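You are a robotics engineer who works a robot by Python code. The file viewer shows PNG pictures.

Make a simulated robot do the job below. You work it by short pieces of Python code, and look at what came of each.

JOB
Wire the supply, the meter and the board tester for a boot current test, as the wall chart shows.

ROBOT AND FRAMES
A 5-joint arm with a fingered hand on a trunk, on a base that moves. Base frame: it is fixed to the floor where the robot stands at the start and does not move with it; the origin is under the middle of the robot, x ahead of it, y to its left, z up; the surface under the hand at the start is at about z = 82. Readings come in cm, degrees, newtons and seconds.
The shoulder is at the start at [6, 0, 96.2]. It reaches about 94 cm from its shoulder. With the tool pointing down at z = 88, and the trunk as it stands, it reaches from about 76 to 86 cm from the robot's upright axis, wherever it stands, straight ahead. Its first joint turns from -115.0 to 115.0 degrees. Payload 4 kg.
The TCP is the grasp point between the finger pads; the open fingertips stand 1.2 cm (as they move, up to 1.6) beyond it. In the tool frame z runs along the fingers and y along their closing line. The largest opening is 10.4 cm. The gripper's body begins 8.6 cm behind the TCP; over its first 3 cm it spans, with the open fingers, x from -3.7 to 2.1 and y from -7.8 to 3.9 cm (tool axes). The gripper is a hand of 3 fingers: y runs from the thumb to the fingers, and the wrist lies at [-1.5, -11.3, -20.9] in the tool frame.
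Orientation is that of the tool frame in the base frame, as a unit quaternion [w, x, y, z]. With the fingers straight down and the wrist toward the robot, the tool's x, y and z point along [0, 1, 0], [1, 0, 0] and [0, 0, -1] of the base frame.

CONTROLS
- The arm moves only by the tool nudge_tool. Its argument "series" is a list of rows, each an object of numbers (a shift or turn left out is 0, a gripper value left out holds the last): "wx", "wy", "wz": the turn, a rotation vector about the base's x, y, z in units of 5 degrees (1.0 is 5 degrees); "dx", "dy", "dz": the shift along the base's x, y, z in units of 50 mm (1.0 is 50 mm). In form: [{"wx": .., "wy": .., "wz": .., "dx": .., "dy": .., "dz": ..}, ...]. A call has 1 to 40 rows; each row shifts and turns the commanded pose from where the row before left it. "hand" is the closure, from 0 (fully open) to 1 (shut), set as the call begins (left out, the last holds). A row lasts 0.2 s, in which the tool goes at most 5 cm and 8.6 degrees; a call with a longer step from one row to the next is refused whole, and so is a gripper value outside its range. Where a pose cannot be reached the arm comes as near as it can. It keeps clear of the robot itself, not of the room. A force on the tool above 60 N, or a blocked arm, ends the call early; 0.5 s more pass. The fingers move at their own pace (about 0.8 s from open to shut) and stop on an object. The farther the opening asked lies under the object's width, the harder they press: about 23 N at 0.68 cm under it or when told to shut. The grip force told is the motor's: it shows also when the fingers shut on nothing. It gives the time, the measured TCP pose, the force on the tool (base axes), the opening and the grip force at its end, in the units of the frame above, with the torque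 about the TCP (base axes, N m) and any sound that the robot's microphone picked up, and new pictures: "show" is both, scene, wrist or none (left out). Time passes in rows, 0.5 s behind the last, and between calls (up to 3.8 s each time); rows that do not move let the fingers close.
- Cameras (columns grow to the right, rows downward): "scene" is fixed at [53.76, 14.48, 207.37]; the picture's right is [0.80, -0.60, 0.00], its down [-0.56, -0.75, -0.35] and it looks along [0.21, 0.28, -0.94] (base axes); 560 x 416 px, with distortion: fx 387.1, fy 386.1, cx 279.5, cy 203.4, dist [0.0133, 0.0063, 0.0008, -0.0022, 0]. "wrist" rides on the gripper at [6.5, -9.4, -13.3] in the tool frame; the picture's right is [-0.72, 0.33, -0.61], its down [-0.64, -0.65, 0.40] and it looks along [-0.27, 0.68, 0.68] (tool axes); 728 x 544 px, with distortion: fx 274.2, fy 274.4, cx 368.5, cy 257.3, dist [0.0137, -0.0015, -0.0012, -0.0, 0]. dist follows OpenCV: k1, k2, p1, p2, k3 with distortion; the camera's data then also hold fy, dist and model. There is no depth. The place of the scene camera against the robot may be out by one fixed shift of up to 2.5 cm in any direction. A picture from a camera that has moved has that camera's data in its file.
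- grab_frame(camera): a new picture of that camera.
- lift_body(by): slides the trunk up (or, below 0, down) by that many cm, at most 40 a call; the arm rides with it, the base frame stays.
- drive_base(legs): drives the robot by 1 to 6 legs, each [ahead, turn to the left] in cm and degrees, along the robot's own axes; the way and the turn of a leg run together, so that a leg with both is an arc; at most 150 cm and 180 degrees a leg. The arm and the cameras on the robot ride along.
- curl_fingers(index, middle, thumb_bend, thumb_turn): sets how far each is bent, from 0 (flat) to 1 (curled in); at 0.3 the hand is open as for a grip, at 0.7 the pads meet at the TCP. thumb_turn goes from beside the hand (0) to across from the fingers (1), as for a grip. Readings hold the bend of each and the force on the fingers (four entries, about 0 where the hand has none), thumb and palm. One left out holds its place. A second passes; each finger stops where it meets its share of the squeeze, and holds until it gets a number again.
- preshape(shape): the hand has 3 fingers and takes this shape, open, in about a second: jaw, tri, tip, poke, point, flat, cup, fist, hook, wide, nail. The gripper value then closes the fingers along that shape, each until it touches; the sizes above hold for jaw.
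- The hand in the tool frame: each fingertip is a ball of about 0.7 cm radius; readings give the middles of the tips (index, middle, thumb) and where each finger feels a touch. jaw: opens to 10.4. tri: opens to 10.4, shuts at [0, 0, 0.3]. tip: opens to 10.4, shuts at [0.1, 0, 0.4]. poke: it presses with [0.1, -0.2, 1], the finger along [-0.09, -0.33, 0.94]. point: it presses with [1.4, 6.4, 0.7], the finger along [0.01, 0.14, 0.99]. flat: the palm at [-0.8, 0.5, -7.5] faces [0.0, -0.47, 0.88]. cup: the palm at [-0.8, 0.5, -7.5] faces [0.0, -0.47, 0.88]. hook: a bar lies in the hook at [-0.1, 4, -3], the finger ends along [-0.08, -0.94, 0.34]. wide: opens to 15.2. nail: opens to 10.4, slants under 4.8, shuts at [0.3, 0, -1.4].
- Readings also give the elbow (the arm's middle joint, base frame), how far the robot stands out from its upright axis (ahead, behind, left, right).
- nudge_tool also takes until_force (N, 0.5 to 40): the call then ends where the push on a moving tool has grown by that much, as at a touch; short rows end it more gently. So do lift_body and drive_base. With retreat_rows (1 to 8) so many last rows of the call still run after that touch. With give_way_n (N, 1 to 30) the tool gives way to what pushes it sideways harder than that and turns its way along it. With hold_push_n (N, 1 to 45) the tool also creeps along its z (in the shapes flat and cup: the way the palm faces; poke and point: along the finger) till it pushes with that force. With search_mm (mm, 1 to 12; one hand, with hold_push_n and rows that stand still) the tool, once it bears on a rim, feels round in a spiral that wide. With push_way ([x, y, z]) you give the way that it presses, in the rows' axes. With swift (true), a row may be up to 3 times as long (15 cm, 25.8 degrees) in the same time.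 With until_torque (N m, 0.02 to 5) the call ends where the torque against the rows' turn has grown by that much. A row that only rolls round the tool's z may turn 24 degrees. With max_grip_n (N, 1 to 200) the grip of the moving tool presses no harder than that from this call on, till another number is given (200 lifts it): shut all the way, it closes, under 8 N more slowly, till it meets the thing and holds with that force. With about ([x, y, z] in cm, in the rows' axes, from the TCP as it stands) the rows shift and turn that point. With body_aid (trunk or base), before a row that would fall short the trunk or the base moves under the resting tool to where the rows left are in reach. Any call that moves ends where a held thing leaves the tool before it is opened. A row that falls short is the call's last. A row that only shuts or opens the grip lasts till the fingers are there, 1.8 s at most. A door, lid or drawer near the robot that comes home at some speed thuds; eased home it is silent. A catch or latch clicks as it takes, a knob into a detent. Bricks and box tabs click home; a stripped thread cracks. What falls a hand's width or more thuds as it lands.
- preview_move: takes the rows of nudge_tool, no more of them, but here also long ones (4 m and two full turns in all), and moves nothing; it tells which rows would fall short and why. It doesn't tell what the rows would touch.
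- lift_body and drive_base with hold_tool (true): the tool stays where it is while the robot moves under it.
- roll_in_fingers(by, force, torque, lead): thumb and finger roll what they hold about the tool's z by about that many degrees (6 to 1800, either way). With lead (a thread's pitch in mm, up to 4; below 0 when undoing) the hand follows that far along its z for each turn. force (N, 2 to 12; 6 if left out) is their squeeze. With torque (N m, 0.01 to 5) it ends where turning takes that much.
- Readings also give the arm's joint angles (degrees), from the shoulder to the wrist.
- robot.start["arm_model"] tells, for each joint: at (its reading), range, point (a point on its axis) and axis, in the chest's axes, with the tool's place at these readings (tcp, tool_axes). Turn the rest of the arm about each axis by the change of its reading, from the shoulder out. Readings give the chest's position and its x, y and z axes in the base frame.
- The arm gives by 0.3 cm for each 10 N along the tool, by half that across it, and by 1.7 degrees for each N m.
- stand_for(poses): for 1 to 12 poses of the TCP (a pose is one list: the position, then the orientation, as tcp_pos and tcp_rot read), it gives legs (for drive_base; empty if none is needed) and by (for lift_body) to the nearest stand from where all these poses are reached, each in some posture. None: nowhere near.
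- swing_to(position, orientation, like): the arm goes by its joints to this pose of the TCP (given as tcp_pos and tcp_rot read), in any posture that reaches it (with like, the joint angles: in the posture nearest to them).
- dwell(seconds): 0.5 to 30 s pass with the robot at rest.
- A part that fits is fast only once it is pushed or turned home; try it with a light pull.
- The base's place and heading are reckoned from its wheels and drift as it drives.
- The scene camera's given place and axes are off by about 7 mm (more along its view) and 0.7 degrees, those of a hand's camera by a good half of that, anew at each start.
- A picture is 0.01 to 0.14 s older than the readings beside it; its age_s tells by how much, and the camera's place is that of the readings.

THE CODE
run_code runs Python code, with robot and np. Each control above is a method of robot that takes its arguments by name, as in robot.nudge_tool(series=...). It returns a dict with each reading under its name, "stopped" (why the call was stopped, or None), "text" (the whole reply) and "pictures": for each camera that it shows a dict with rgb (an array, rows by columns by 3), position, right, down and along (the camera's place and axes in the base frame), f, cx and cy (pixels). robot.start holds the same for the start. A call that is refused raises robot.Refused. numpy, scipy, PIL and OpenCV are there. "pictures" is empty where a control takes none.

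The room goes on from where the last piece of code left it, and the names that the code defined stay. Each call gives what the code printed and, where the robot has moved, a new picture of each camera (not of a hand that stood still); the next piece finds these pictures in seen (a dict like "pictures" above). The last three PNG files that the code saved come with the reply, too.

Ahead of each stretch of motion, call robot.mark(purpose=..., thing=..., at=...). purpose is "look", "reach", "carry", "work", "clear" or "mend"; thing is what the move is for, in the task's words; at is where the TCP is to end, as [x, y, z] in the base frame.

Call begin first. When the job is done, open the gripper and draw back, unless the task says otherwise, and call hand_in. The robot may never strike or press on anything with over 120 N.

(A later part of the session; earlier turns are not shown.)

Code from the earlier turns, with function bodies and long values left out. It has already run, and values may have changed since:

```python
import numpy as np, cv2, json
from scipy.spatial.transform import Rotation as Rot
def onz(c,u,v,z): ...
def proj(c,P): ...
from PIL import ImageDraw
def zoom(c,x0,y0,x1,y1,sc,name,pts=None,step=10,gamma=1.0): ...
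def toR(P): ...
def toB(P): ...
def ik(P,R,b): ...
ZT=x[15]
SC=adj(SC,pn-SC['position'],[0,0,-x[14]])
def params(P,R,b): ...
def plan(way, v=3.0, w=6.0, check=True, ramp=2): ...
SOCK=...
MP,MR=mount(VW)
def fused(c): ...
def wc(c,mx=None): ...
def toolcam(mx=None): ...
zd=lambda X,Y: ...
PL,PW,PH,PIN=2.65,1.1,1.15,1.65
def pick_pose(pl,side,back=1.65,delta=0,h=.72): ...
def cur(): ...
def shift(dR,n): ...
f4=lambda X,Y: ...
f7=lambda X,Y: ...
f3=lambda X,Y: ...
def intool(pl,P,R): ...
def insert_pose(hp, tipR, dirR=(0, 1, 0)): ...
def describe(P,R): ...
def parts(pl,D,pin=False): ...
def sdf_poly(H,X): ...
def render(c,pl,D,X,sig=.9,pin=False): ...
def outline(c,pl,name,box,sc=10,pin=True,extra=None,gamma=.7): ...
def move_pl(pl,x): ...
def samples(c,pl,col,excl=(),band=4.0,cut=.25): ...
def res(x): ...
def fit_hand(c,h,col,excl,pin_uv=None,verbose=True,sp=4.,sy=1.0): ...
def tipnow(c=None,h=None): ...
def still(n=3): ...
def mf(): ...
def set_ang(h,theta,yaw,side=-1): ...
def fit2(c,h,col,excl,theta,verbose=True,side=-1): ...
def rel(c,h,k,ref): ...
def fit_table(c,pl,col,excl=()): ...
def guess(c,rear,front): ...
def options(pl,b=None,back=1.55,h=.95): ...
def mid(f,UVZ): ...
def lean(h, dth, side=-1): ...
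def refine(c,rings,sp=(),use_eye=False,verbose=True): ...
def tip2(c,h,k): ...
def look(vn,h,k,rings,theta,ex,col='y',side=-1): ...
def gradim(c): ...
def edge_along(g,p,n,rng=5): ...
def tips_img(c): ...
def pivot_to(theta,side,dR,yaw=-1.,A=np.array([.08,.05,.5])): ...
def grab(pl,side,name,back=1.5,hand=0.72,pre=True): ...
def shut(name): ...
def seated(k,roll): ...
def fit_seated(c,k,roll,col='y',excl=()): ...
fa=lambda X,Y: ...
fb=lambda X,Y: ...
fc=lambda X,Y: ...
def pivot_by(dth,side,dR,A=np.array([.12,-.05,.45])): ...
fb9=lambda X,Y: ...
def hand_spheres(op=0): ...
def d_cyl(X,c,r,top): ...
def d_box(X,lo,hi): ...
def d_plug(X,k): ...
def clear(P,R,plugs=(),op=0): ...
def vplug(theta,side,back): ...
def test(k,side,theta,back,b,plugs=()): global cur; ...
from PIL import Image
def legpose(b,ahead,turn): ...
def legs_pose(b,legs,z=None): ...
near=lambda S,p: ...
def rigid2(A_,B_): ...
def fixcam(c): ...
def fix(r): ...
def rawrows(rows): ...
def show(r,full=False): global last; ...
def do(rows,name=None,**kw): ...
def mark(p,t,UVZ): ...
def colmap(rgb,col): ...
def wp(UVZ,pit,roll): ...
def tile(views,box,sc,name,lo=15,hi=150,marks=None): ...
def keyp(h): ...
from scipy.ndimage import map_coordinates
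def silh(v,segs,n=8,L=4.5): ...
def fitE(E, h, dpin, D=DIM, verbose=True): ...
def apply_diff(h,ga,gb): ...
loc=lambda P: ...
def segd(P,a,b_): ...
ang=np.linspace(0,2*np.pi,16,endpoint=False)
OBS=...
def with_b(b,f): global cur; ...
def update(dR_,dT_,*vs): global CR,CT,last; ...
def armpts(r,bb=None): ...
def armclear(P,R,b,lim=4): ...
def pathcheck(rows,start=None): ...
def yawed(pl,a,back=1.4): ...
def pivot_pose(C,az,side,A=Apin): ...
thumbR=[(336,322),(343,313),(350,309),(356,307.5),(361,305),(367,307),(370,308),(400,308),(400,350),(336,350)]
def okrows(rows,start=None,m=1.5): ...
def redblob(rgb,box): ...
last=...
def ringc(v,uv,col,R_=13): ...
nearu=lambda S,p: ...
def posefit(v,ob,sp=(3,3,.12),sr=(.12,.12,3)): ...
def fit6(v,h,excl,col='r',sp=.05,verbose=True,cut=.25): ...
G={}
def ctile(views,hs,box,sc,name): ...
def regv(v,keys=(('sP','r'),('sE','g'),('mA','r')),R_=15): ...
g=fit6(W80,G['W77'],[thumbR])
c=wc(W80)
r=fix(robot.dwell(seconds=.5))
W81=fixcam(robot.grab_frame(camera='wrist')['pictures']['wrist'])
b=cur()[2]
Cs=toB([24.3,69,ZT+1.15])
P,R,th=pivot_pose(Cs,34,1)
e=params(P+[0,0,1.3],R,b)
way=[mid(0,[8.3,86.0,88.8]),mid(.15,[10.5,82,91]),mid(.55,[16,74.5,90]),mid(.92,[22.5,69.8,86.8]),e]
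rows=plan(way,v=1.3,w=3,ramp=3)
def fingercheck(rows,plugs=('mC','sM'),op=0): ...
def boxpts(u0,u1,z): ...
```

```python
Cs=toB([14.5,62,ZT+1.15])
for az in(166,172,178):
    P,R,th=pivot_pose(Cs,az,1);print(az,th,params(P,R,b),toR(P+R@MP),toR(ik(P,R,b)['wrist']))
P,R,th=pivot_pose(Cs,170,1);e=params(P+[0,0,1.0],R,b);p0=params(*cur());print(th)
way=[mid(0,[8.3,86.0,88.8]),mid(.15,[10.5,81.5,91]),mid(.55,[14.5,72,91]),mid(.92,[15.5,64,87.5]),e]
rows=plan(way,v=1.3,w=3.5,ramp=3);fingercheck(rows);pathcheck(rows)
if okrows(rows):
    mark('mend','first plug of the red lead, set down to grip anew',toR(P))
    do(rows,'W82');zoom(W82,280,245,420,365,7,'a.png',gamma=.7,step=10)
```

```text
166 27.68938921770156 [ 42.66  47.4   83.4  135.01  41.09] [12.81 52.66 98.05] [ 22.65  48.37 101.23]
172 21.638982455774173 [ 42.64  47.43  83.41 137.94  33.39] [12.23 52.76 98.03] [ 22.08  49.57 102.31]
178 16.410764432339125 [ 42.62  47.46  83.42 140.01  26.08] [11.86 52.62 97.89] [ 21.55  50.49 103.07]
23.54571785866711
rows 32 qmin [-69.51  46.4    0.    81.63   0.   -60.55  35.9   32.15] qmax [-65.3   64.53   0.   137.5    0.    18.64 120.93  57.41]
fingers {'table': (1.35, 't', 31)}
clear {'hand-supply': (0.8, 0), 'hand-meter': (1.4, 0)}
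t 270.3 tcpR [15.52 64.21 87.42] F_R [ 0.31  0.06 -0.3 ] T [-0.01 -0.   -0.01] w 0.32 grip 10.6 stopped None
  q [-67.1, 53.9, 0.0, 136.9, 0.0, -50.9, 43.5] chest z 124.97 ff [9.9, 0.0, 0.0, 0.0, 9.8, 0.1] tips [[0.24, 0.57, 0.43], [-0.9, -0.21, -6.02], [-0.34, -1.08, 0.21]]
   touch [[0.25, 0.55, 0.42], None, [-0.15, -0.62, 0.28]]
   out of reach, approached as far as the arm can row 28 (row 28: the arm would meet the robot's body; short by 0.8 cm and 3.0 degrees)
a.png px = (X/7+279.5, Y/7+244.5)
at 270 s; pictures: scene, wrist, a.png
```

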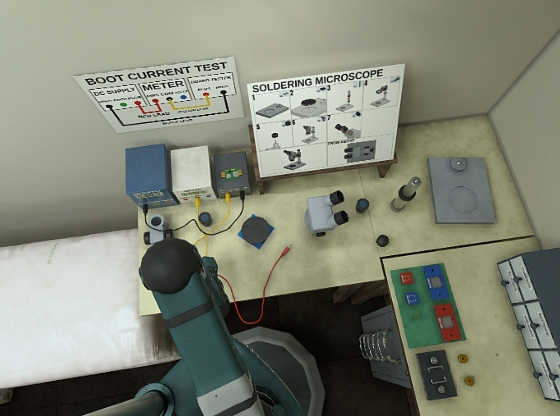

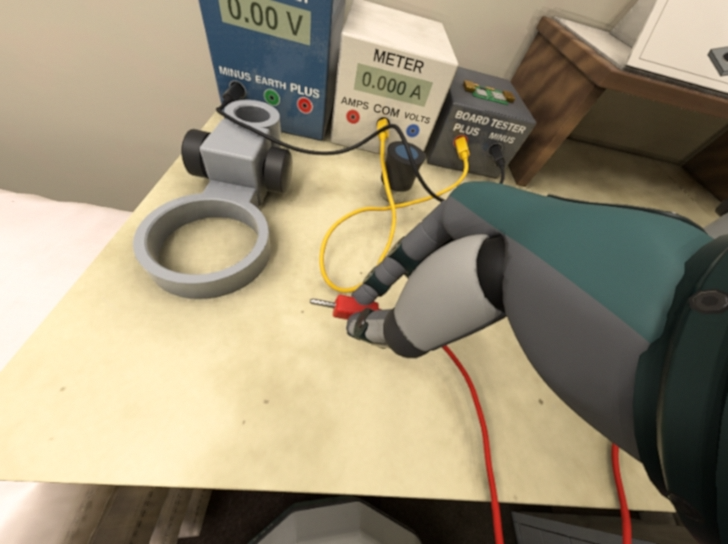

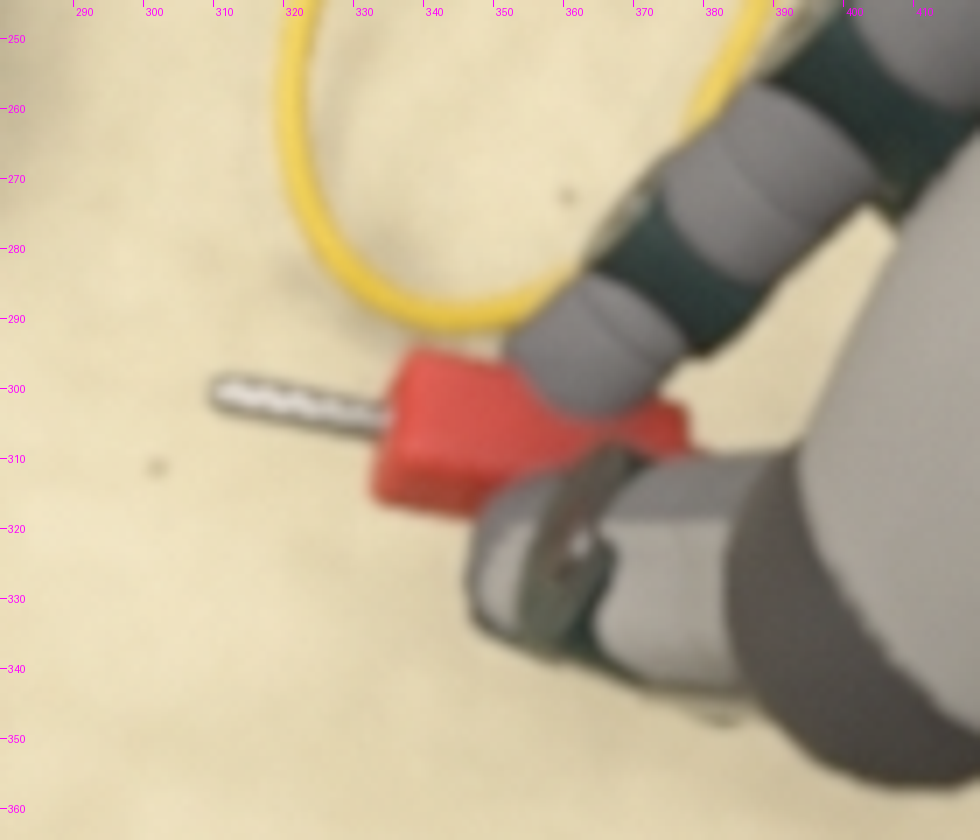

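```python
b=cur()[2]
for UV,az in[((14.5,62),170),((13,62.3),175),((12,62),178)]:
    P,R,th=pivot_pose(toB([*UV,ZT+.9]),az,1);rows=plan([params(P,R,b)],v=1.3,w=3.5,ramp=1,check=False)
    pv=robot.preview_move(series=rawrows(rows));print(UV,az,round(th,1),pv['text'])
```

```text
(14.5, 62) 170 23.5 would fall short: row 1, 2, 3, 4, 5 (row 1: the arm would meet the robot's body; short by 0.5 cm and 1.0 degrees; the last pose is in reach with the trunk moved by 5.0 cm; with body_aid the robot looks for a place from which the rows are in reach)
fingertips at the last pose, as now bent (base frame): [[43.2, 47.8, 83.1], [45.4, 45.0, 88.4], [42.6, 46.1, 83.1]]
(13, 62.3) 175 20.6 every row is in reach
fingertips at the last pose, as now bent (base frame): [[41.9, 48.9, 83.1], [44.2, 46.4, 88.6], [41.5, 47.1, 83.1]]
(12, 62) 178 19.3 every row is in reach
fingertips at the last pose, as now bent (base frame): [[40.9, 49.1, 83.1], [43.1, 46.8, 88.7], [40.5, 47.3, 83.1]]
at 270 s; pictures: scene, wrist
```

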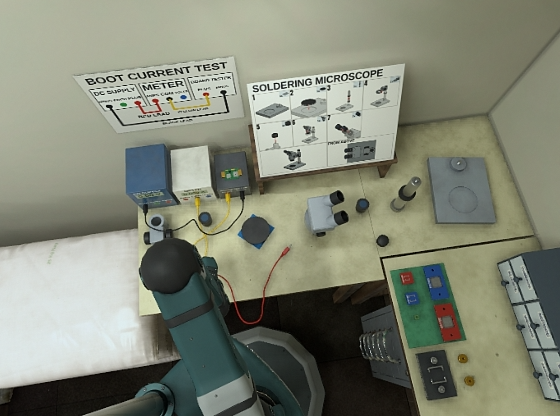

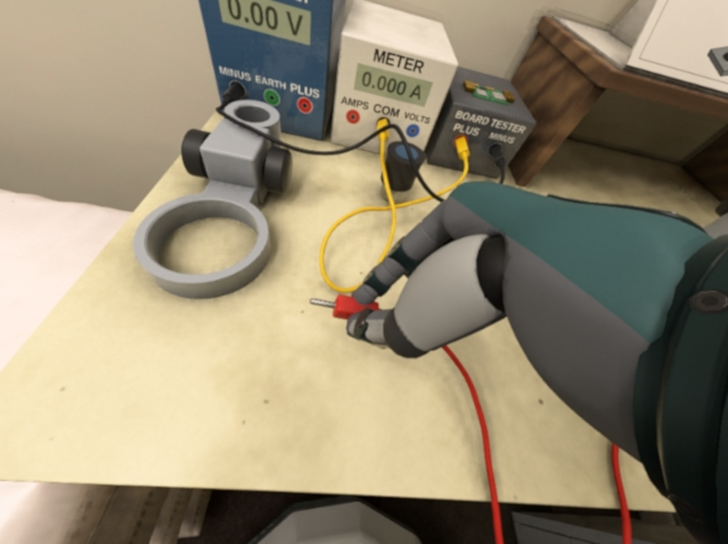

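```python
done=False
for UV,az in[((11.5,62),174),((11.5,62.2),176),((12,62),178)]:
    P,R,th=pivot_pose(toB([*UV,ZT+1.9]),az,1);rows=plan([params(P,R,b)],v=1.3,w=3.5,ramp=1,check=False)
    pv=robot.preview_move(series=rawrows(rows+shift([0,0,-1.1],2)));print(UV,az,round(th,1),pv['text'][:60])
    if pv['text'].startswith('every'): done=True;break
if done:
    do(rows);do(shift([0,0,-1.15],8),'W83',until_force=1.5);zoom(W83,280,245,420,365,7,'a.png',gamma=.7,step=10)
```

```text
(11.5, 62) 174 23.6 every row is in reach
fingertips at the last pose, as now be
t 271.9 tcpR [11.46 62.11 84.27] F_R [ 0.13  0.99 -0.5 ] T [-0.    0.01  0.  ] w 0.32 grip 10.4 stopped None
  q [-73.6, 61.7, 0.0, 133.9, 0.0, -59.0, 36.3] chest z 124.97 ff [9.8, 0.0, 0.1, 0.0, 9.9, 0.0] tips [[0.24, 0.57, 0.43], [-0.9, -0.21, -6.02], [-0.34, -1.08, 0.21]]
   touch [[0.2, 0.46, 0.39], None, [-0.22, -0.61, 0.36]]
t 274.3 tcpR [11.53 61.95 83.31] F_R [-0.19  0.35  1.7 ] T [-0.09 -0.01  0.02] w 0.16 grip 10.5 stopped stopped in row 8: the force on the tool changed by as much as was asked; the commanded pose now lies on the row's line, as far along as the tool got
  q [-73.7, 63.4, 0.0, 133.1, 0.0, -59.8, 36.4] chest z 124.97 ff [10.3, 0.0, 0.1, 0.1, 11.7, 0.1] tips [[0.24, 0.57, 0.43], [-0.9, -0.21, -6.02], [-0.34, -1.08, 0.21]]
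   touch [[0.17, 0.53, 0.35], None, [-0.28, -0.78, 0.37]]
   stopped in row 8 the force on the tool changed by as much as was asked; the commanded pose now lies on the row's line, as far along as the tool got
a.png px = (X/7+279.5, Y/7+244.5)
at 274 s; pictures: scene, wrist, a.png
```

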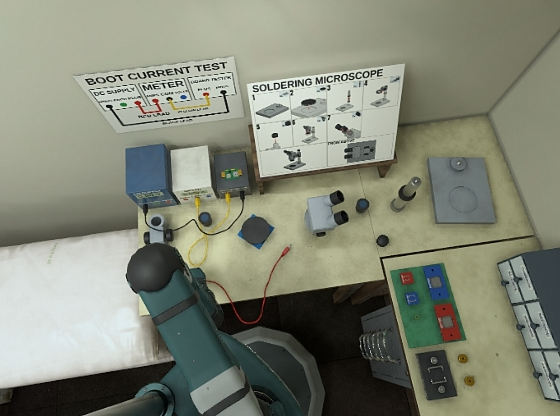

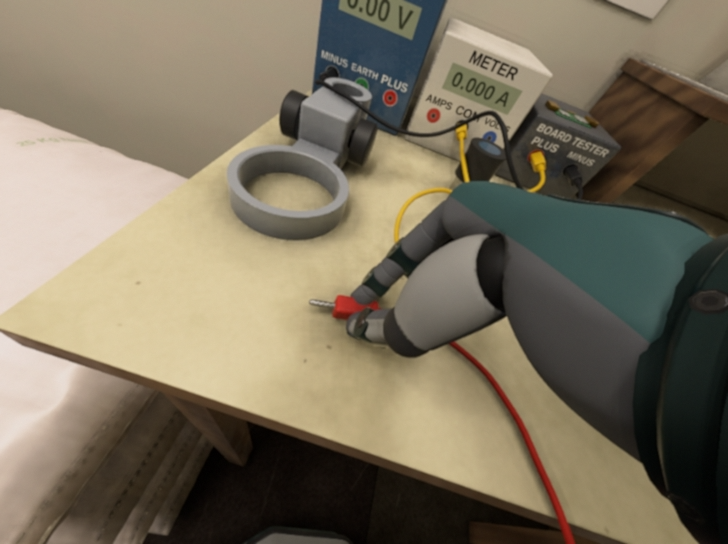

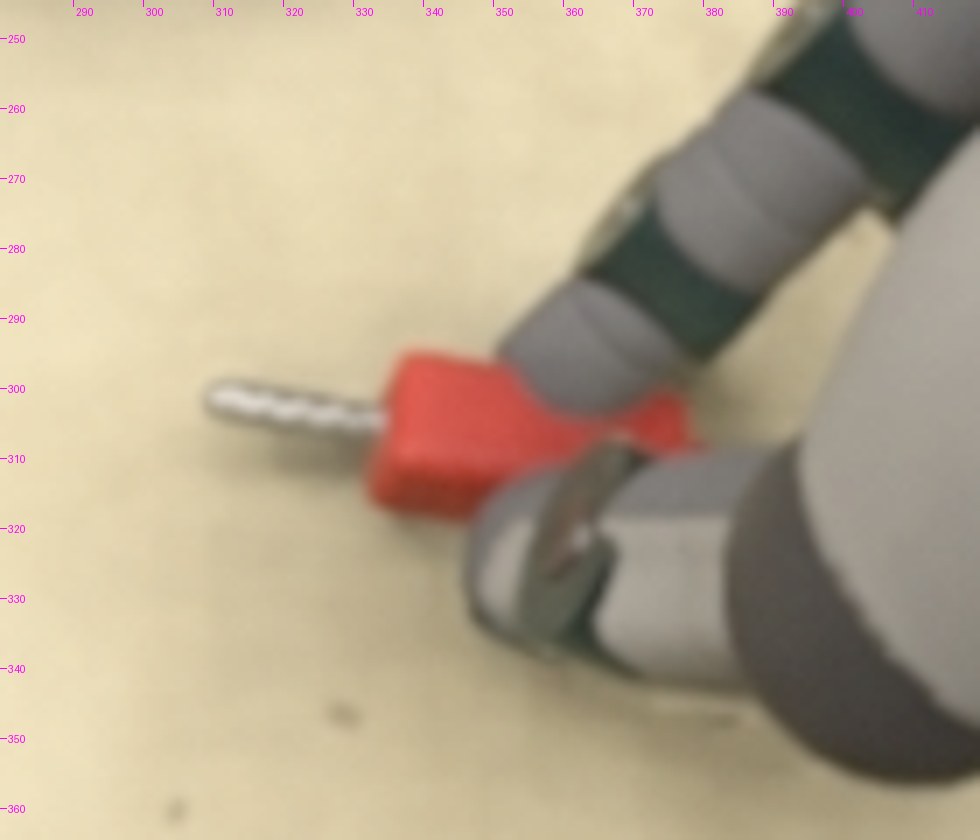

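```python
do(still(3),'W84',hand=0.8);zoom(W84,280,245,420,365,7,'a.png',gamma=.7,step=10)
```

```text
t 276.0 tcpR [11.51 61.95 83.27] F_R [0.3  0.28 0.2 ] T [ 0.05 -0.01  0.01] w 2.06 grip 0.0 stopped None
  q [-73.7, 63.4, 0.0, 133.1, 0.0, -59.9, 36.4] chest z 124.97 ff [0.0, 0.0, 0.0, 0.0, 0.1, 0.1] tips [[0.04, 1.63, 0.34], [-0.75, -0.31, -4.79], [0.0, -1.86, 0.38]]
   mean force [-0.17  0.51  0.86]
a.png px = (X/7+279.5, Y/7+244.5)
at 276 s; pictures: scene, wrist, a.png
```

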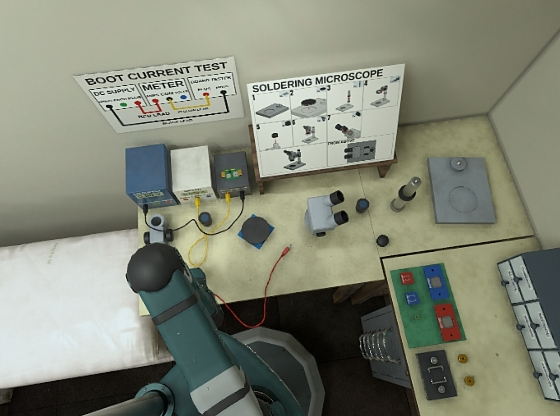

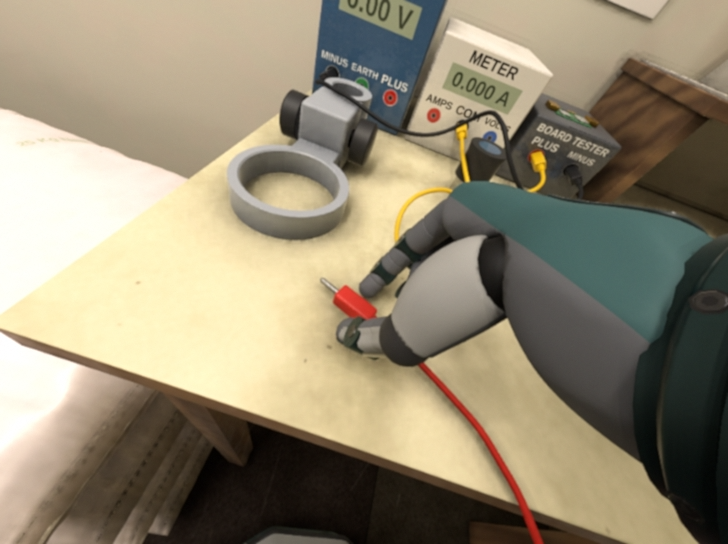

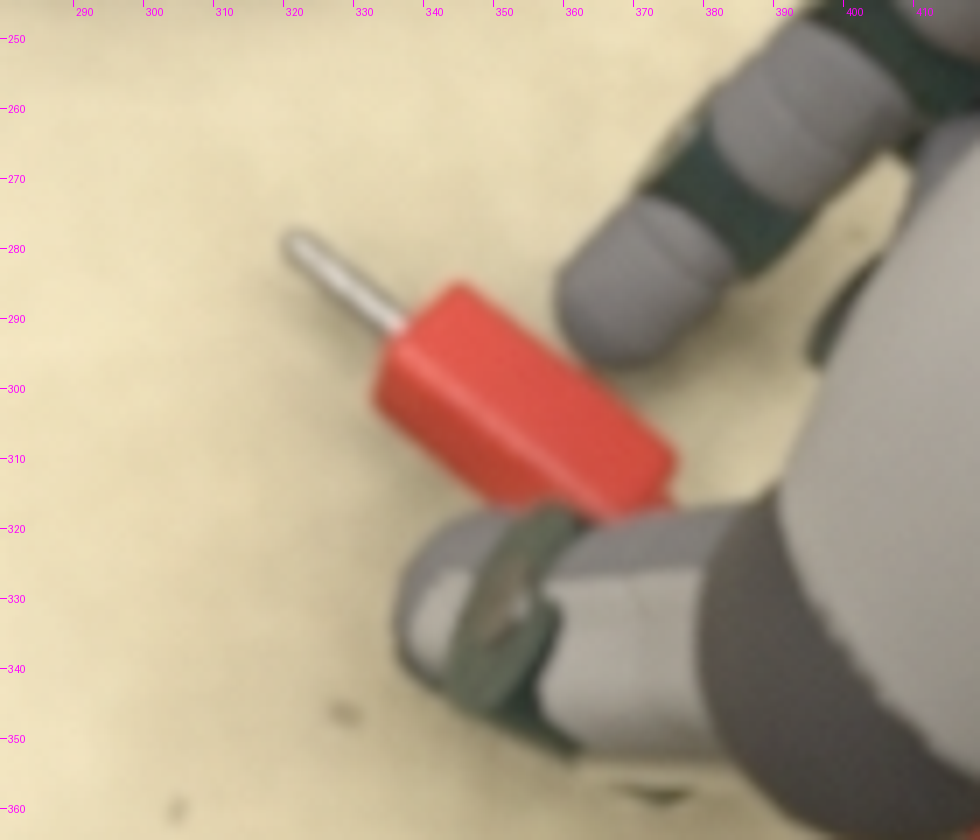

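```python
W85=fixcam(robot.grab_frame(camera='wrist')['pictures']['wrist']);W85['r']=last
ex=[[(333,325),(345,315),(360,314),(385,314),(400,314),(400,360),(333,360)]]
for v in(W84,W85):
    c=wc(v);pl=guess(c,(369,315),(339,293))
    for i in range(2): pl=fit_table(c,pl,'r',excl=ex)
    h=intool(pl,*fused(v));print(h,'theta %.1f yaw %.1f'%(np.degrees(np.arcsin(h[1][2])),np.degrees(np.arcsin(h[1][1]))))
plB=pl;outline(c,pl,'a.png',(300,260,400,340),sc=10);options(pl)
P,R,th=pick_pose(pl,1,back=1.5,h=.85);print(toR(P),th,toR(cur()[0]))
```

```text
front [ 9.69 62.82 82.57] dir 159.7 cost 82
front [ 9.69 62.82 82.57] dir 159.7 cost 82
(array([1.37, 0.59, 1.48]), array([0.88, 0.25, 0.4 ]), array([ 0.41,  0.  , -0.91])) theta 23.3 yaw 14.3
front [ 9.69 62.82 82.57] dir 159.7 cost 83
front [ 9.69 62.82 82.57] dir 159.7 cost 83
(array([1.37, 0.59, 1.48]), array([0.88, 0.25, 0.4 ]), array([ 0.41,  0.  , -0.91])) theta 23.3 yaw 14.3
a.png px = (X/10+299.5, Y/10+259.5)
  side 1 theta 43.1 [-73.41  73.78   0.   131.46   0.   -79.54  57.21] D 35.4 wrist [21.63 46.29 97.19]
  side -1 none
[11.35 62.21 83.  ] 42.65056320214853 [11.48 61.98 83.3 ]
at 276 s; pictures: a.png
```

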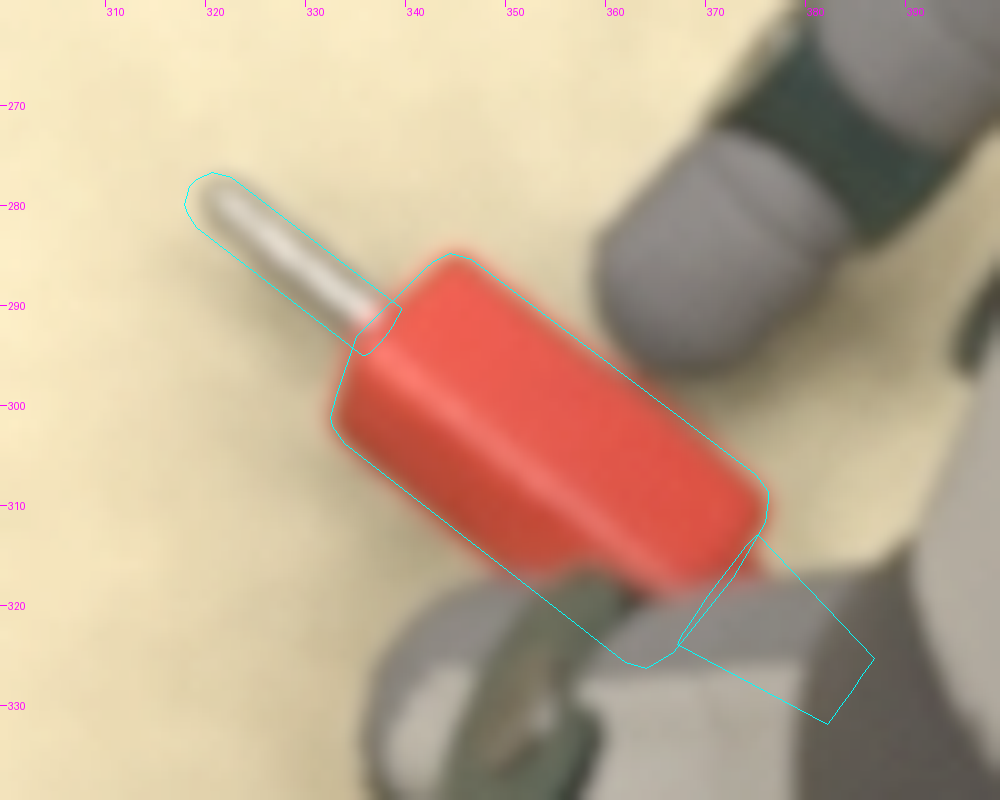

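```python
P0,R0w,b=cur();C=plB[0]-1.48*plB[1];d=toR(C-(P0+R0w@np.array([.05,-.03,.35])));print(d)
do(shift([d[0],d[1],0],1)+shift([0,0,-.35],4),until_force=2)
do(still(1)+shift([0,0,-.16],2)+still(5),'W86',hand=1.0,max_grip_n=5)
zoom(W86,290,255,400,345,9,'a.png',gamma=.7,step=10)
c=wc(W86);pl=guess(c,(371,312),(335,297))
for i in range(2): pl=fit_table(c,pl,'r',excl=[thumbR])
h=intool(pl,*fused(W86));print(h,'theta %.1f yaw %.1f'%(np.degrees(np.arcsin(h[1][2])),np.degrees(np.arcsin(h[1][1]))))
```

```text
[-0.21  0.34 -0.43]
t 277.4 tcpR [11.38 62.37 83.37] F_R [0.09 0.05 0.1 ] T [-0.01  0.04  0.02] w 2.05 grip 0.0 stopped stopped in row 4: the force on the tool changed by as much as was asked; the commanded pose now lies on the row's line, as far along as the tool got
  q [-73.7, 63.4, 0.0, 132.4, 0.0, -59.2, 36.4] chest z 124.97 ff [0.3, 0.1, 0.1, 0.0, 0.3, 0.0] tips [[0.04, 1.63, 0.34], [-0.77, -0.39, -4.72], [0.0, -1.86, 0.38]]
   touch [[-0.55, 1.78, 1.23], None, None]
   stopped in row 4 the force on the tool changed by as much as was asked; the commanded pose now lies on the row's line, as far along as the tool got
t 279.2 tcpR [11.35 62.37 83.34] F_R [ 0.79 -1.62  4.5 ] T [-0.08  0.04 -0.02] w 0.91 grip 5.3 stopped None
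  q [-73.8, 63.4, 0.0, 132.3, 0.0, -58.9, 36.5] chest z 124.97 ff [4.2, 0.0, 0.0, 0.0, 9.1, 0.0] tips [[0.03, 0.99, 0.35], [-0.79, -0.27, -5.56], [0.04, -1.44, 0.26]]
   mean force [ 0.39 -1.93  4.91]
   touch [[0.19, 0.43, 0.42], None, [-0.35, -1.16, 0.7]]
a.png px = (X/9+289.5, Y/9+254.5)
front [ 9.71 62.75 82.57] dir 166.1 cost 56
front [ 9.71 62.75 82.57] dir 166.1 cost 56
(array([1.23, 0.2 , 1.36]), array([0.9 , 0.14, 0.4 ]), array([ 0.41,  0.  , -0.91])) theta 23.8 yaw 7.9
at 279 s; pictures: scene, wrist, a.png
```

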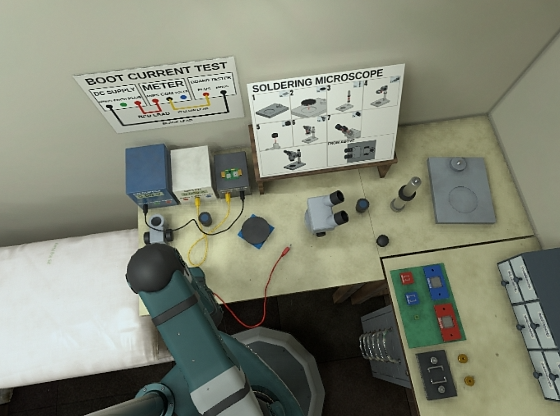

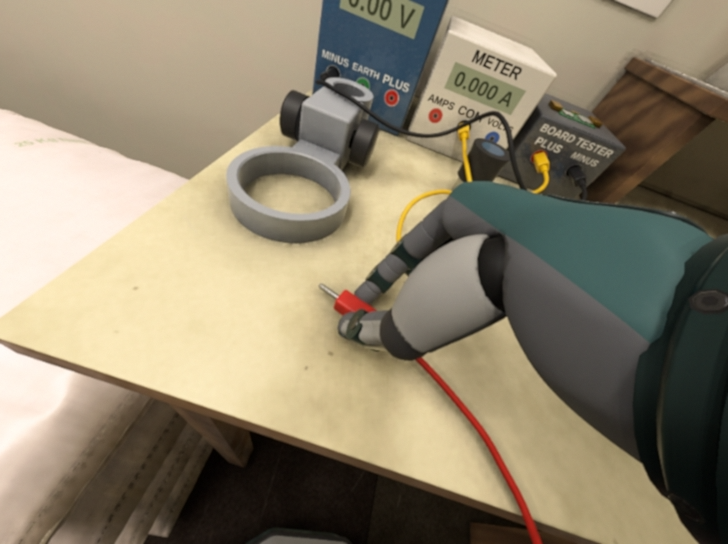

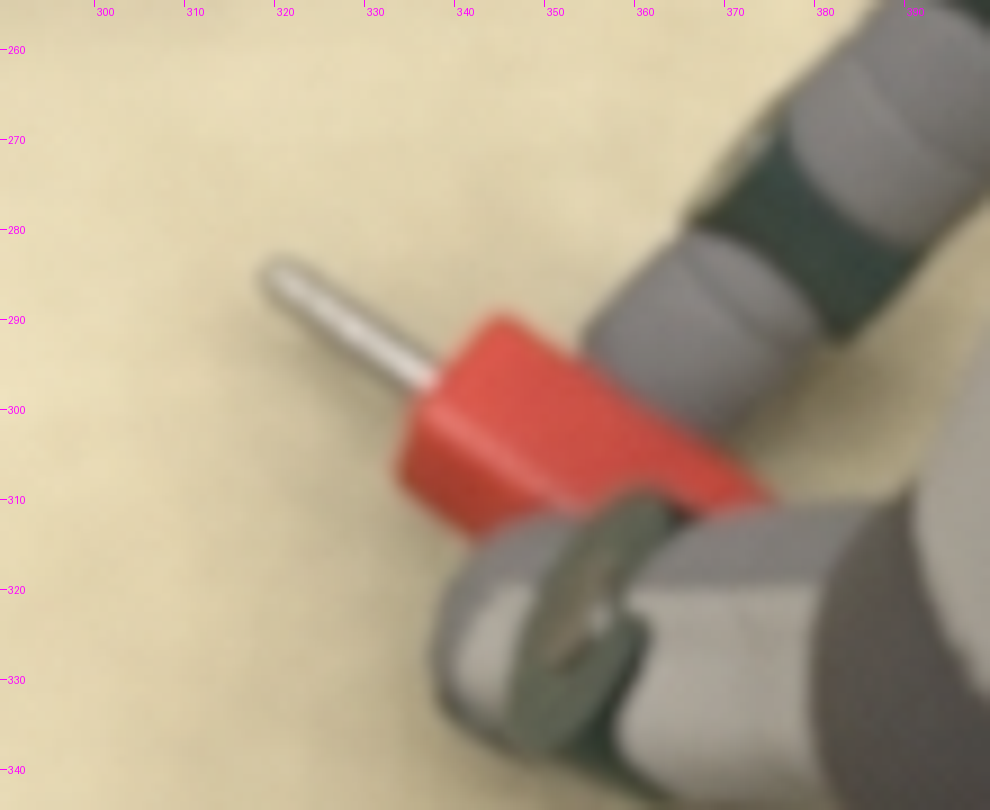

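```python
do(still(6),'W87',hand=1.0,max_grip_n=200)
c=wc(W87)
for i in range(2): pl=fit_table(c,pl,'r',excl=[thumbR])
hp=intool(pl,*fused(W87));print(hp,'theta %.1f yaw %.1f'%(np.degrees(np.arcsin(hp[1][2])),np.degrees(np.arcsin(hp[1][1]))))
outline(toolcam()|{'rgb':W87['rgb']},hp,'a.png',(290,255,400,345),sc=9)
g87=fit6(W87,hp,[thumbR]);print(toR(fused(W87)[0]))
```

```text
t 280.5 tcpR [11.23 62.47 83.17] F_R [ 0.59 -0.25  4.4 ] T [-0.05  0.04 -0.02] w 0.74 grip 23.4 stopped None
  q [-73.8, 63.5, 0.0, 132.2, 0.0, -59.0, 36.5] chest z 124.97 ff [20.7, 0.1, 0.0, 0.1, 24.4, 0.1] tips [[0.18, 0.87, 0.45], [-0.75, -0.28, -5.76], [0.04, -1.24, 0.2]]
   mean force [ 0.02 -1.02  3.88]
   touch [[0.17, 0.45, 0.36], None, [-0.07, -0.8, 0.29]]
front [ 9.58 62.65 82.57] dir 175.0 cost 98
front [ 9.58 62.65 82.57] dir 175.0 cost 98
(array([ 1.28, -0.03,  1.3 ]), array([ 0.91, -0.02,  0.41]), array([ 0.41,  0.  , -0.91])) theta 24.1 yaw -1.1
a.png px = (X/9+289.5, Y/9+254.5)
x [-4.14 -3.63  1.01 -0.02 -0.01  0.    0.42] sd [1.6 1.2] cost 52 theta 28.3 yaw 2.5 tip [2.64 0.12 2.17]
[11.27 62.5  83.24]
at 281 s; pictures: scene, wrist, a.png
```

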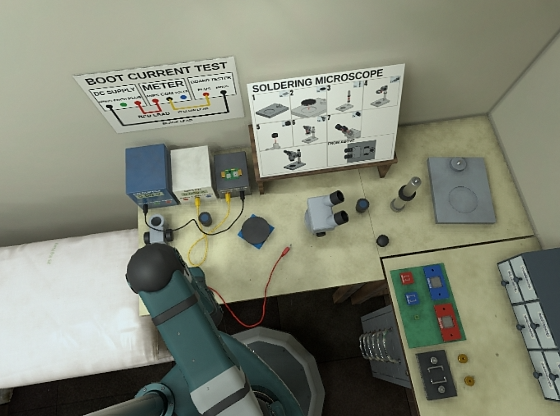

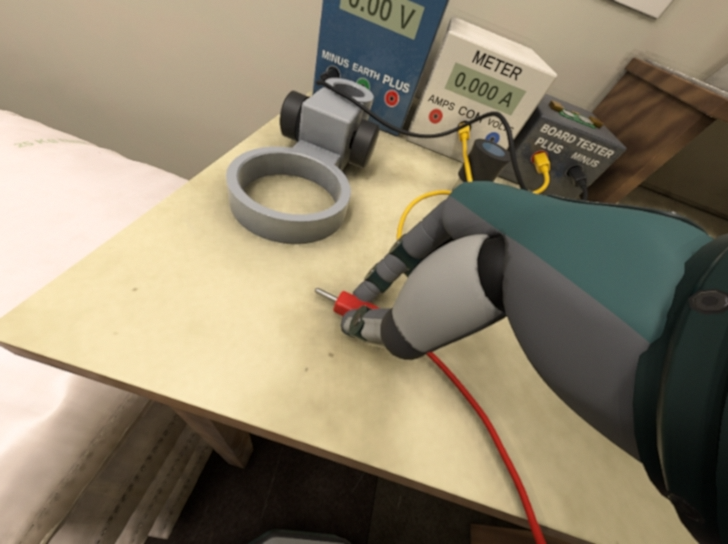

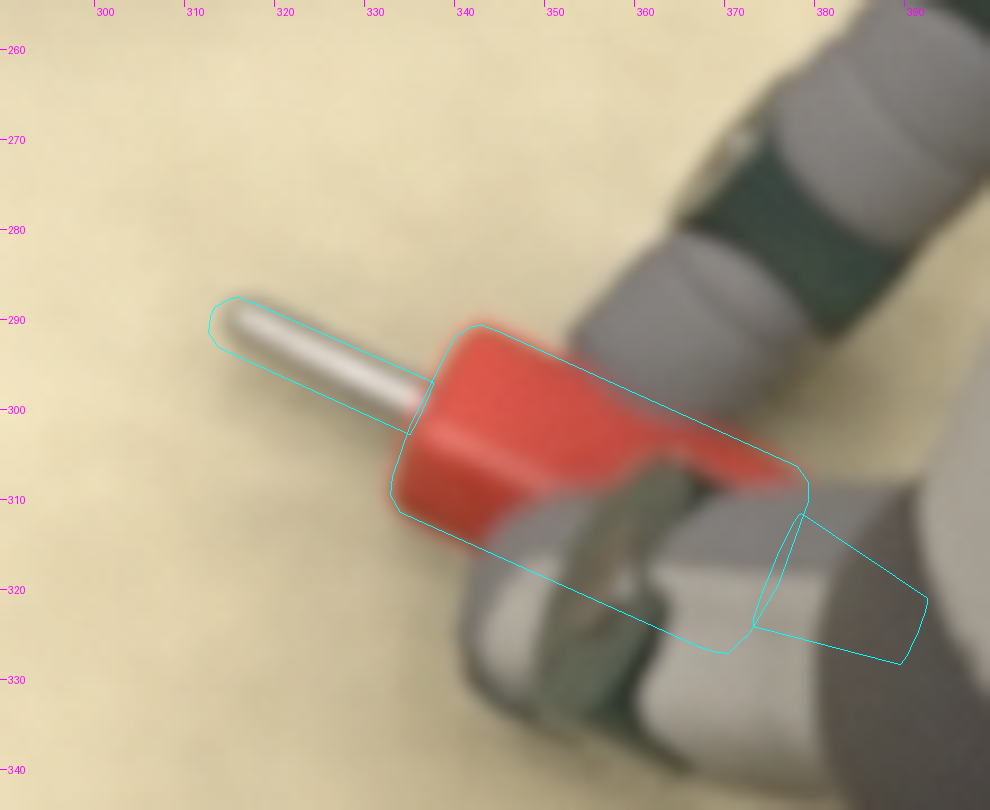

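```python
sc2=dict(SC);sc2['rgb']=seen['scene']['rgb'];zoom(sc2,140,185,260,255,10,'a.png',step=5)
def darkline(v,P,rad=3):
    g=cv2.GaussianBlur(np.asarray(v['rgb']).astype('float32').mean(2),(0,0),.8);uv=proj(v,P);return map_coordinates(g,[uv[:,1],uv[:,0]],order=1)
spts=[(176,230),(183,226),(190,221.5),(196,227),(201,233),(208,235),(218,233),(228,228)]
c=wc(W82);zoom(c,200,70,520,220,4,'b.png',step=20,gamma=.8)
im=Image.open('b.png');d=ImageDraw.Draw(im)
for p in spts:
    Z=np.arange(82,93);uv=(proj(c,[onz(SC,*p,z) for z in Z])-[200,70]+.5)*4;d.line([tuple(u) for u in uv],fill=(0,255,255))
    for z,u in zip(Z,uv):
        if z%2==0:d.text(tuple(u),str(z),fill=(255,0,0))
im.save('b.png')
```

```text
a.png px = (X/10+139.5, Y/10+184.5)
b.png px = (X/4+199.5, Y/4+69.5)
at 281 s; pictures: a.png, b.png
```

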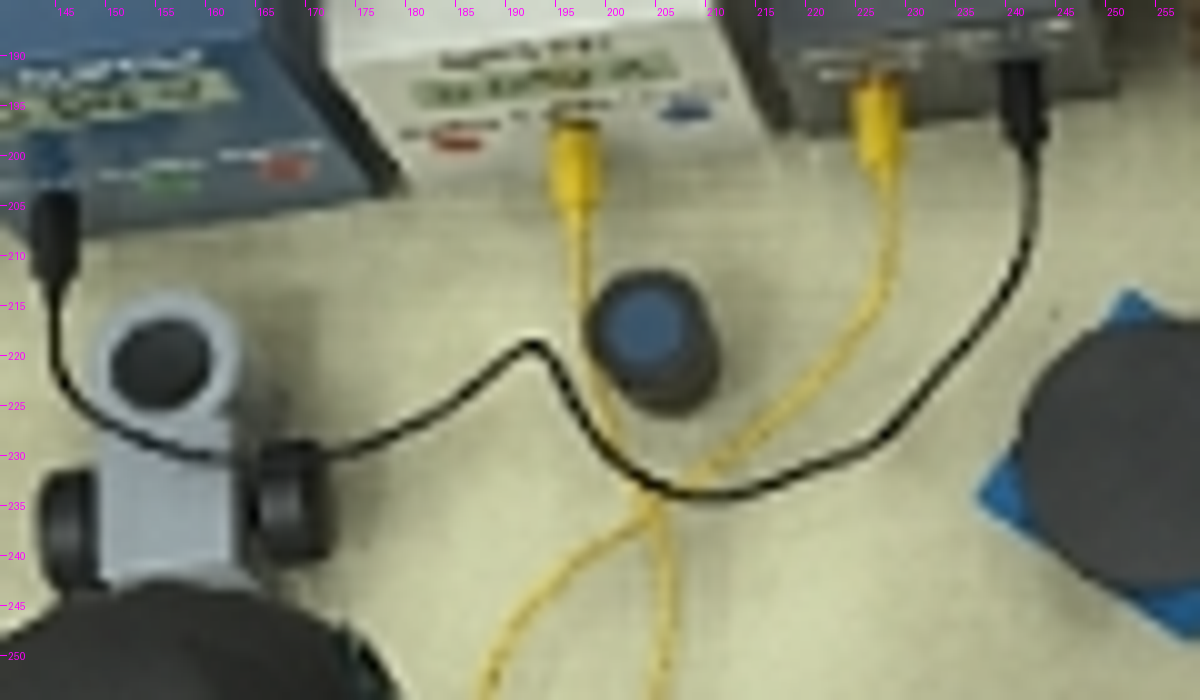

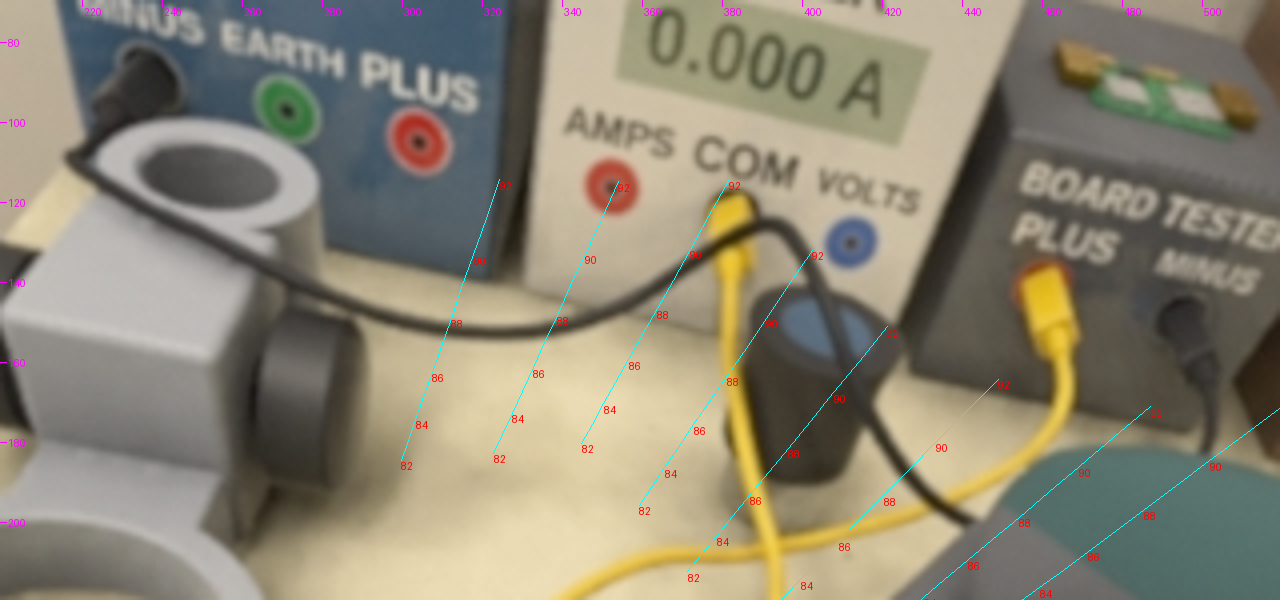

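```python
hp87=hp;b=cur()[2];p0=params(*cur())
Ph,Rh=insert_pose(hp,SOCK['sP']+[.1,-1.6,3.2]);describe(Ph,Rh);e=params(Ph,Rh,b)
way=[mid(0,toR(p0[:3])+[0,0,1.6]),mid(.12,[11.2,64.5,89.5]),mid(.55,[10.5,73.5,94]),mid(.92,[8.6,81.8,93.3]),e]
rows=plan(way,v=1.8,w=4.5,ramp=3);fingercheck(rows);pathcheck(rows)
pv=robot.preview_move(series=rawrows(rows));print(pv['text'][:200])
if okrows(rows) and pv['text'].startswith('every'):
    mark('carry','first plug of the red lead to supply PLUS',toR(insert_pose(hp,SOCK['sP']+[0,-.5,0])[0]))
    do(rows+still(1),'W88')
    outline(toolcam()|{'rgb':W88['rgb']},hp,'a.png',(290,255,400,345),sc=9)
```

```text
tcp [ 7.76 85.12 89.8 ] y dip 46.2 q [-70.18  58.49   0.    90.84   0.    11.29 125.6 ] D 54.0 cam [ 11.73  85.74 106.84]
rows 27 qmin [-73.89  42.64   0.    90.83   0.   -58.63  36.52  32.79] qmax [-69.54  62.6    0.   136.3    0.    11.3  125.6   54.05]
fingers {'table': (0.56, 't', 0)}
clear {'hand-supply': (2.4, 26), 'hand-meter': (2.9, 26)}
every row is in reach
fingertips at the last pose, as now bent (base frame): [[48.9, 70.6, 88.9], [49.9, 66.2, 93.5], [47.6, 71.1, 90.5]]
t 286.4 tcpR [ 7.92 85.04 89.81] F_R [ 0.22  0.01 -0.3 ] T [-0.02  0.02  0.01] w 0.79 grip 10.0 stopped None
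  q [-70.0, 58.6, 0.0, 90.7, 0.0, 11.4, 125.0] chest z 124.97 ff [9.8, 0.0, 0.0, 0.0, 9.7, 0.1] tips [[0.14, 0.92, 0.41], [-0.79, -0.23, -5.88], [-0.01, -1.39, 0.15]]
   touch [[0.11, 0.46, 0.45], None, [-0.01, -0.7, 0.16]]
a.png px = (X/9+289.5, Y/9+254.5)
at 286 s; pictures: scene, wrist, a.png
```

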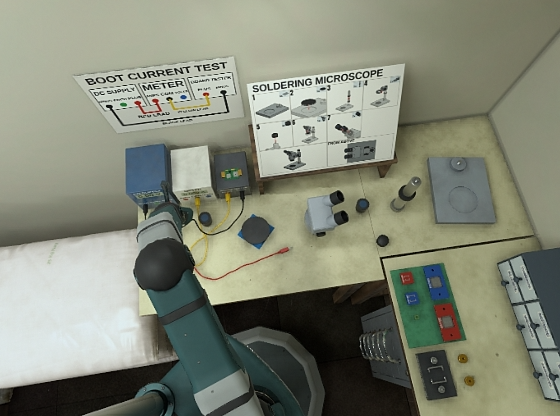

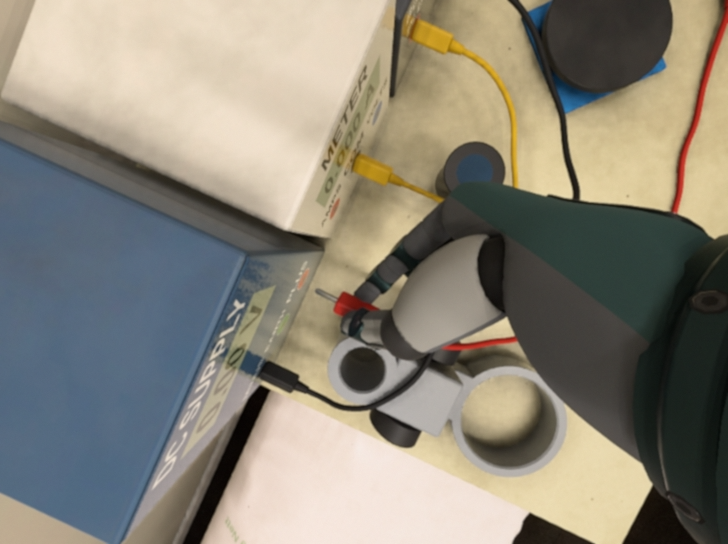

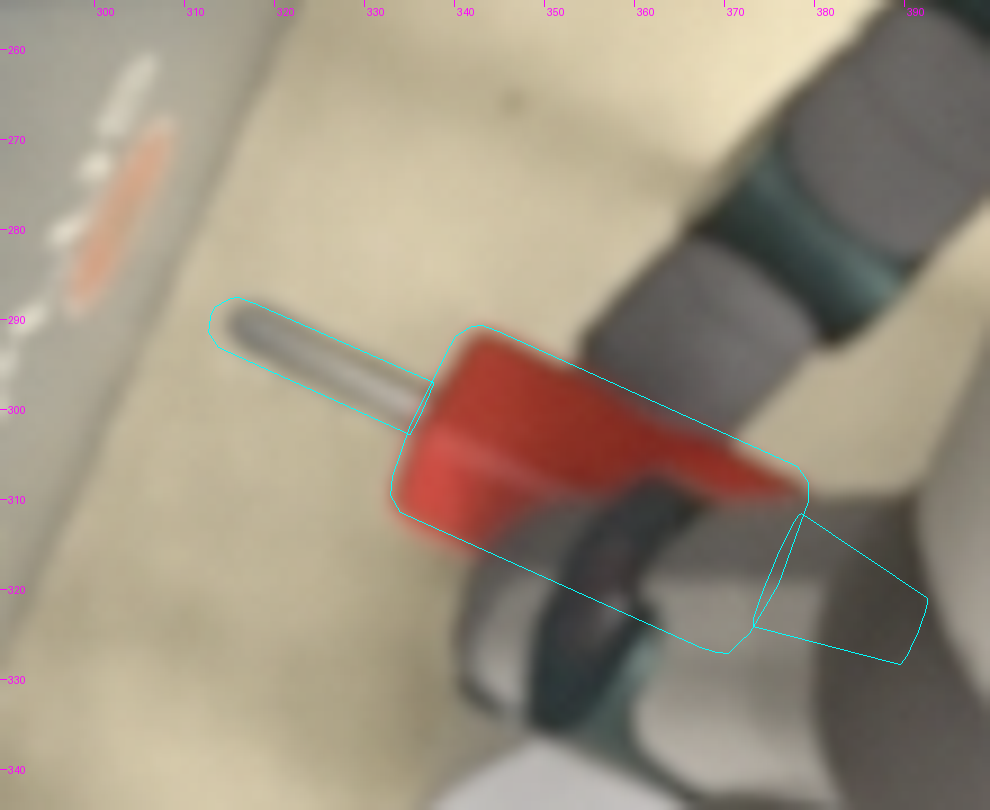

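```python
regv(W88);g88=fit6(W88,hp87,[thumbR]);hp=apply_diff(hp87,g87,g88);print(hp87[0]+PIN*hp87[1],hp[0]+PIN*hp[1])
tip2(W88,hp87,'sP');off=toR(W88['pose'][0]-cur()[0]);print(off)
P,R=insert_pose(hp87,SOCK['sP']+[0,-.45,0]-off*[1,1,.5]);describe(P,R);print(clear(P,R,('mC','sM')))
Pm,Rm=insert_pose(hp87,SOCK['sP']+[0,-.7,1.2]-off)
rows=plan([params(Pm,Rm,b),params(P,R,b)],v=.8,w=3,ramp=2)
if okrows(rows): do(rows+still(2),'W89')
regv(W89);g89=fit6(W89,hp87,[thumbR]);tip2(W89,hp87,'sP')
outline(toolcam()|{'rgb':W89['rgb']},hp87,'a.png',(290,255,400,345),sc=9)
tile([W87,W88,W89],(335,270,390,342),8,'b.png',lo=10,hi=190)
```

```text
[array([302.6, 278.7]), array([282.7, 323.4]), array([334.2, 207.9])]
shift [ 0.09  0.08 -0.01] rot [ 0. -0. -0.] res [ 0.2 -0.4 -0.1  0.1 -0.1  0.1]
x [-2.67 -4.39  4.1  -0.08 -0.05  0.01  0.26] sd [1.4 1.2] cost 30 theta 26.9 yaw 3.2 tip [2.62 0.11 2.11]
[ 2.78 -0.06  1.98] [ 2.76 -0.07  1.92]
   tip-socket [ 0.31 -1.52  3.15] axis [-0.01  1.   -0.  ]
[ 0.15  0.11 -0.02]
tcp [ 7.51 86.16 86.61] y dip 46.2 q [-70.08  63.99   0.    85.76   0.    10.87 125.5 ] D 55.9 cam [ 11.47  86.78 103.66]
{'collar': (1.32, 't')}
rows 7 qmin [-70.16  58.84   0.    85.75   0.    10.89 125.06  54.18] qmax [-70.08  63.99   0.    90.5    0.    11.37 125.58  55.95]
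t 288.3 tcpR [ 7.55 86.18 86.69] F_R [-0.14  0.04  0.3 ] T [-0.01  0.02  0.01] w 0.79 grip 10.3 stopped None
  q [-70.1, 64.1, 0.0, 85.4, 0.0, 11.2, 126.0] chest z 124.97 ff [9.6, 0.1, 0.0, 0.0, 9.6, 0.0] tips [[0.14, 0.92, 0.41], [-0.79, -0.23, -5.88], [0.09, -1.39, 0.13]]
   mean force [-0.22  0.18  0.13]
   touch [[0.1, 0.47, 0.43], None, [0.01, -0.71, 0.31]]
[array([306.8, 285.8]), array([283.7, 339.6]), array([342.9, 201.4])]
shift [ 0.01  0.06 -0.15] rot [-0.01 -0.01  0.  ] res [ 0.1 -0.   0.  -0.2 -0.2  0.2]
x [-6.35 -7.77  4.93 -0.03 -0.05  0.01  0.22] sd [1.5 1.2] cost 28 theta 30.6 yaw 6.4 tip [2.54 0.27 2.29]
   tip-socket [-0.07 -0.44 -0.07] axis [ 0.01  1.   -0.  ]
a.png px = (X/9+289.5, Y/9+254.5)
t.png px = (X/8+334.5, Y/8+269.5)
t.png px = (X/8+334.5, Y/8+269.5)
t.png px = (X/8+334.5, Y/8+269.5)
at 288 s; pictures: scene, wrist, a.png, t.png, b.png
```

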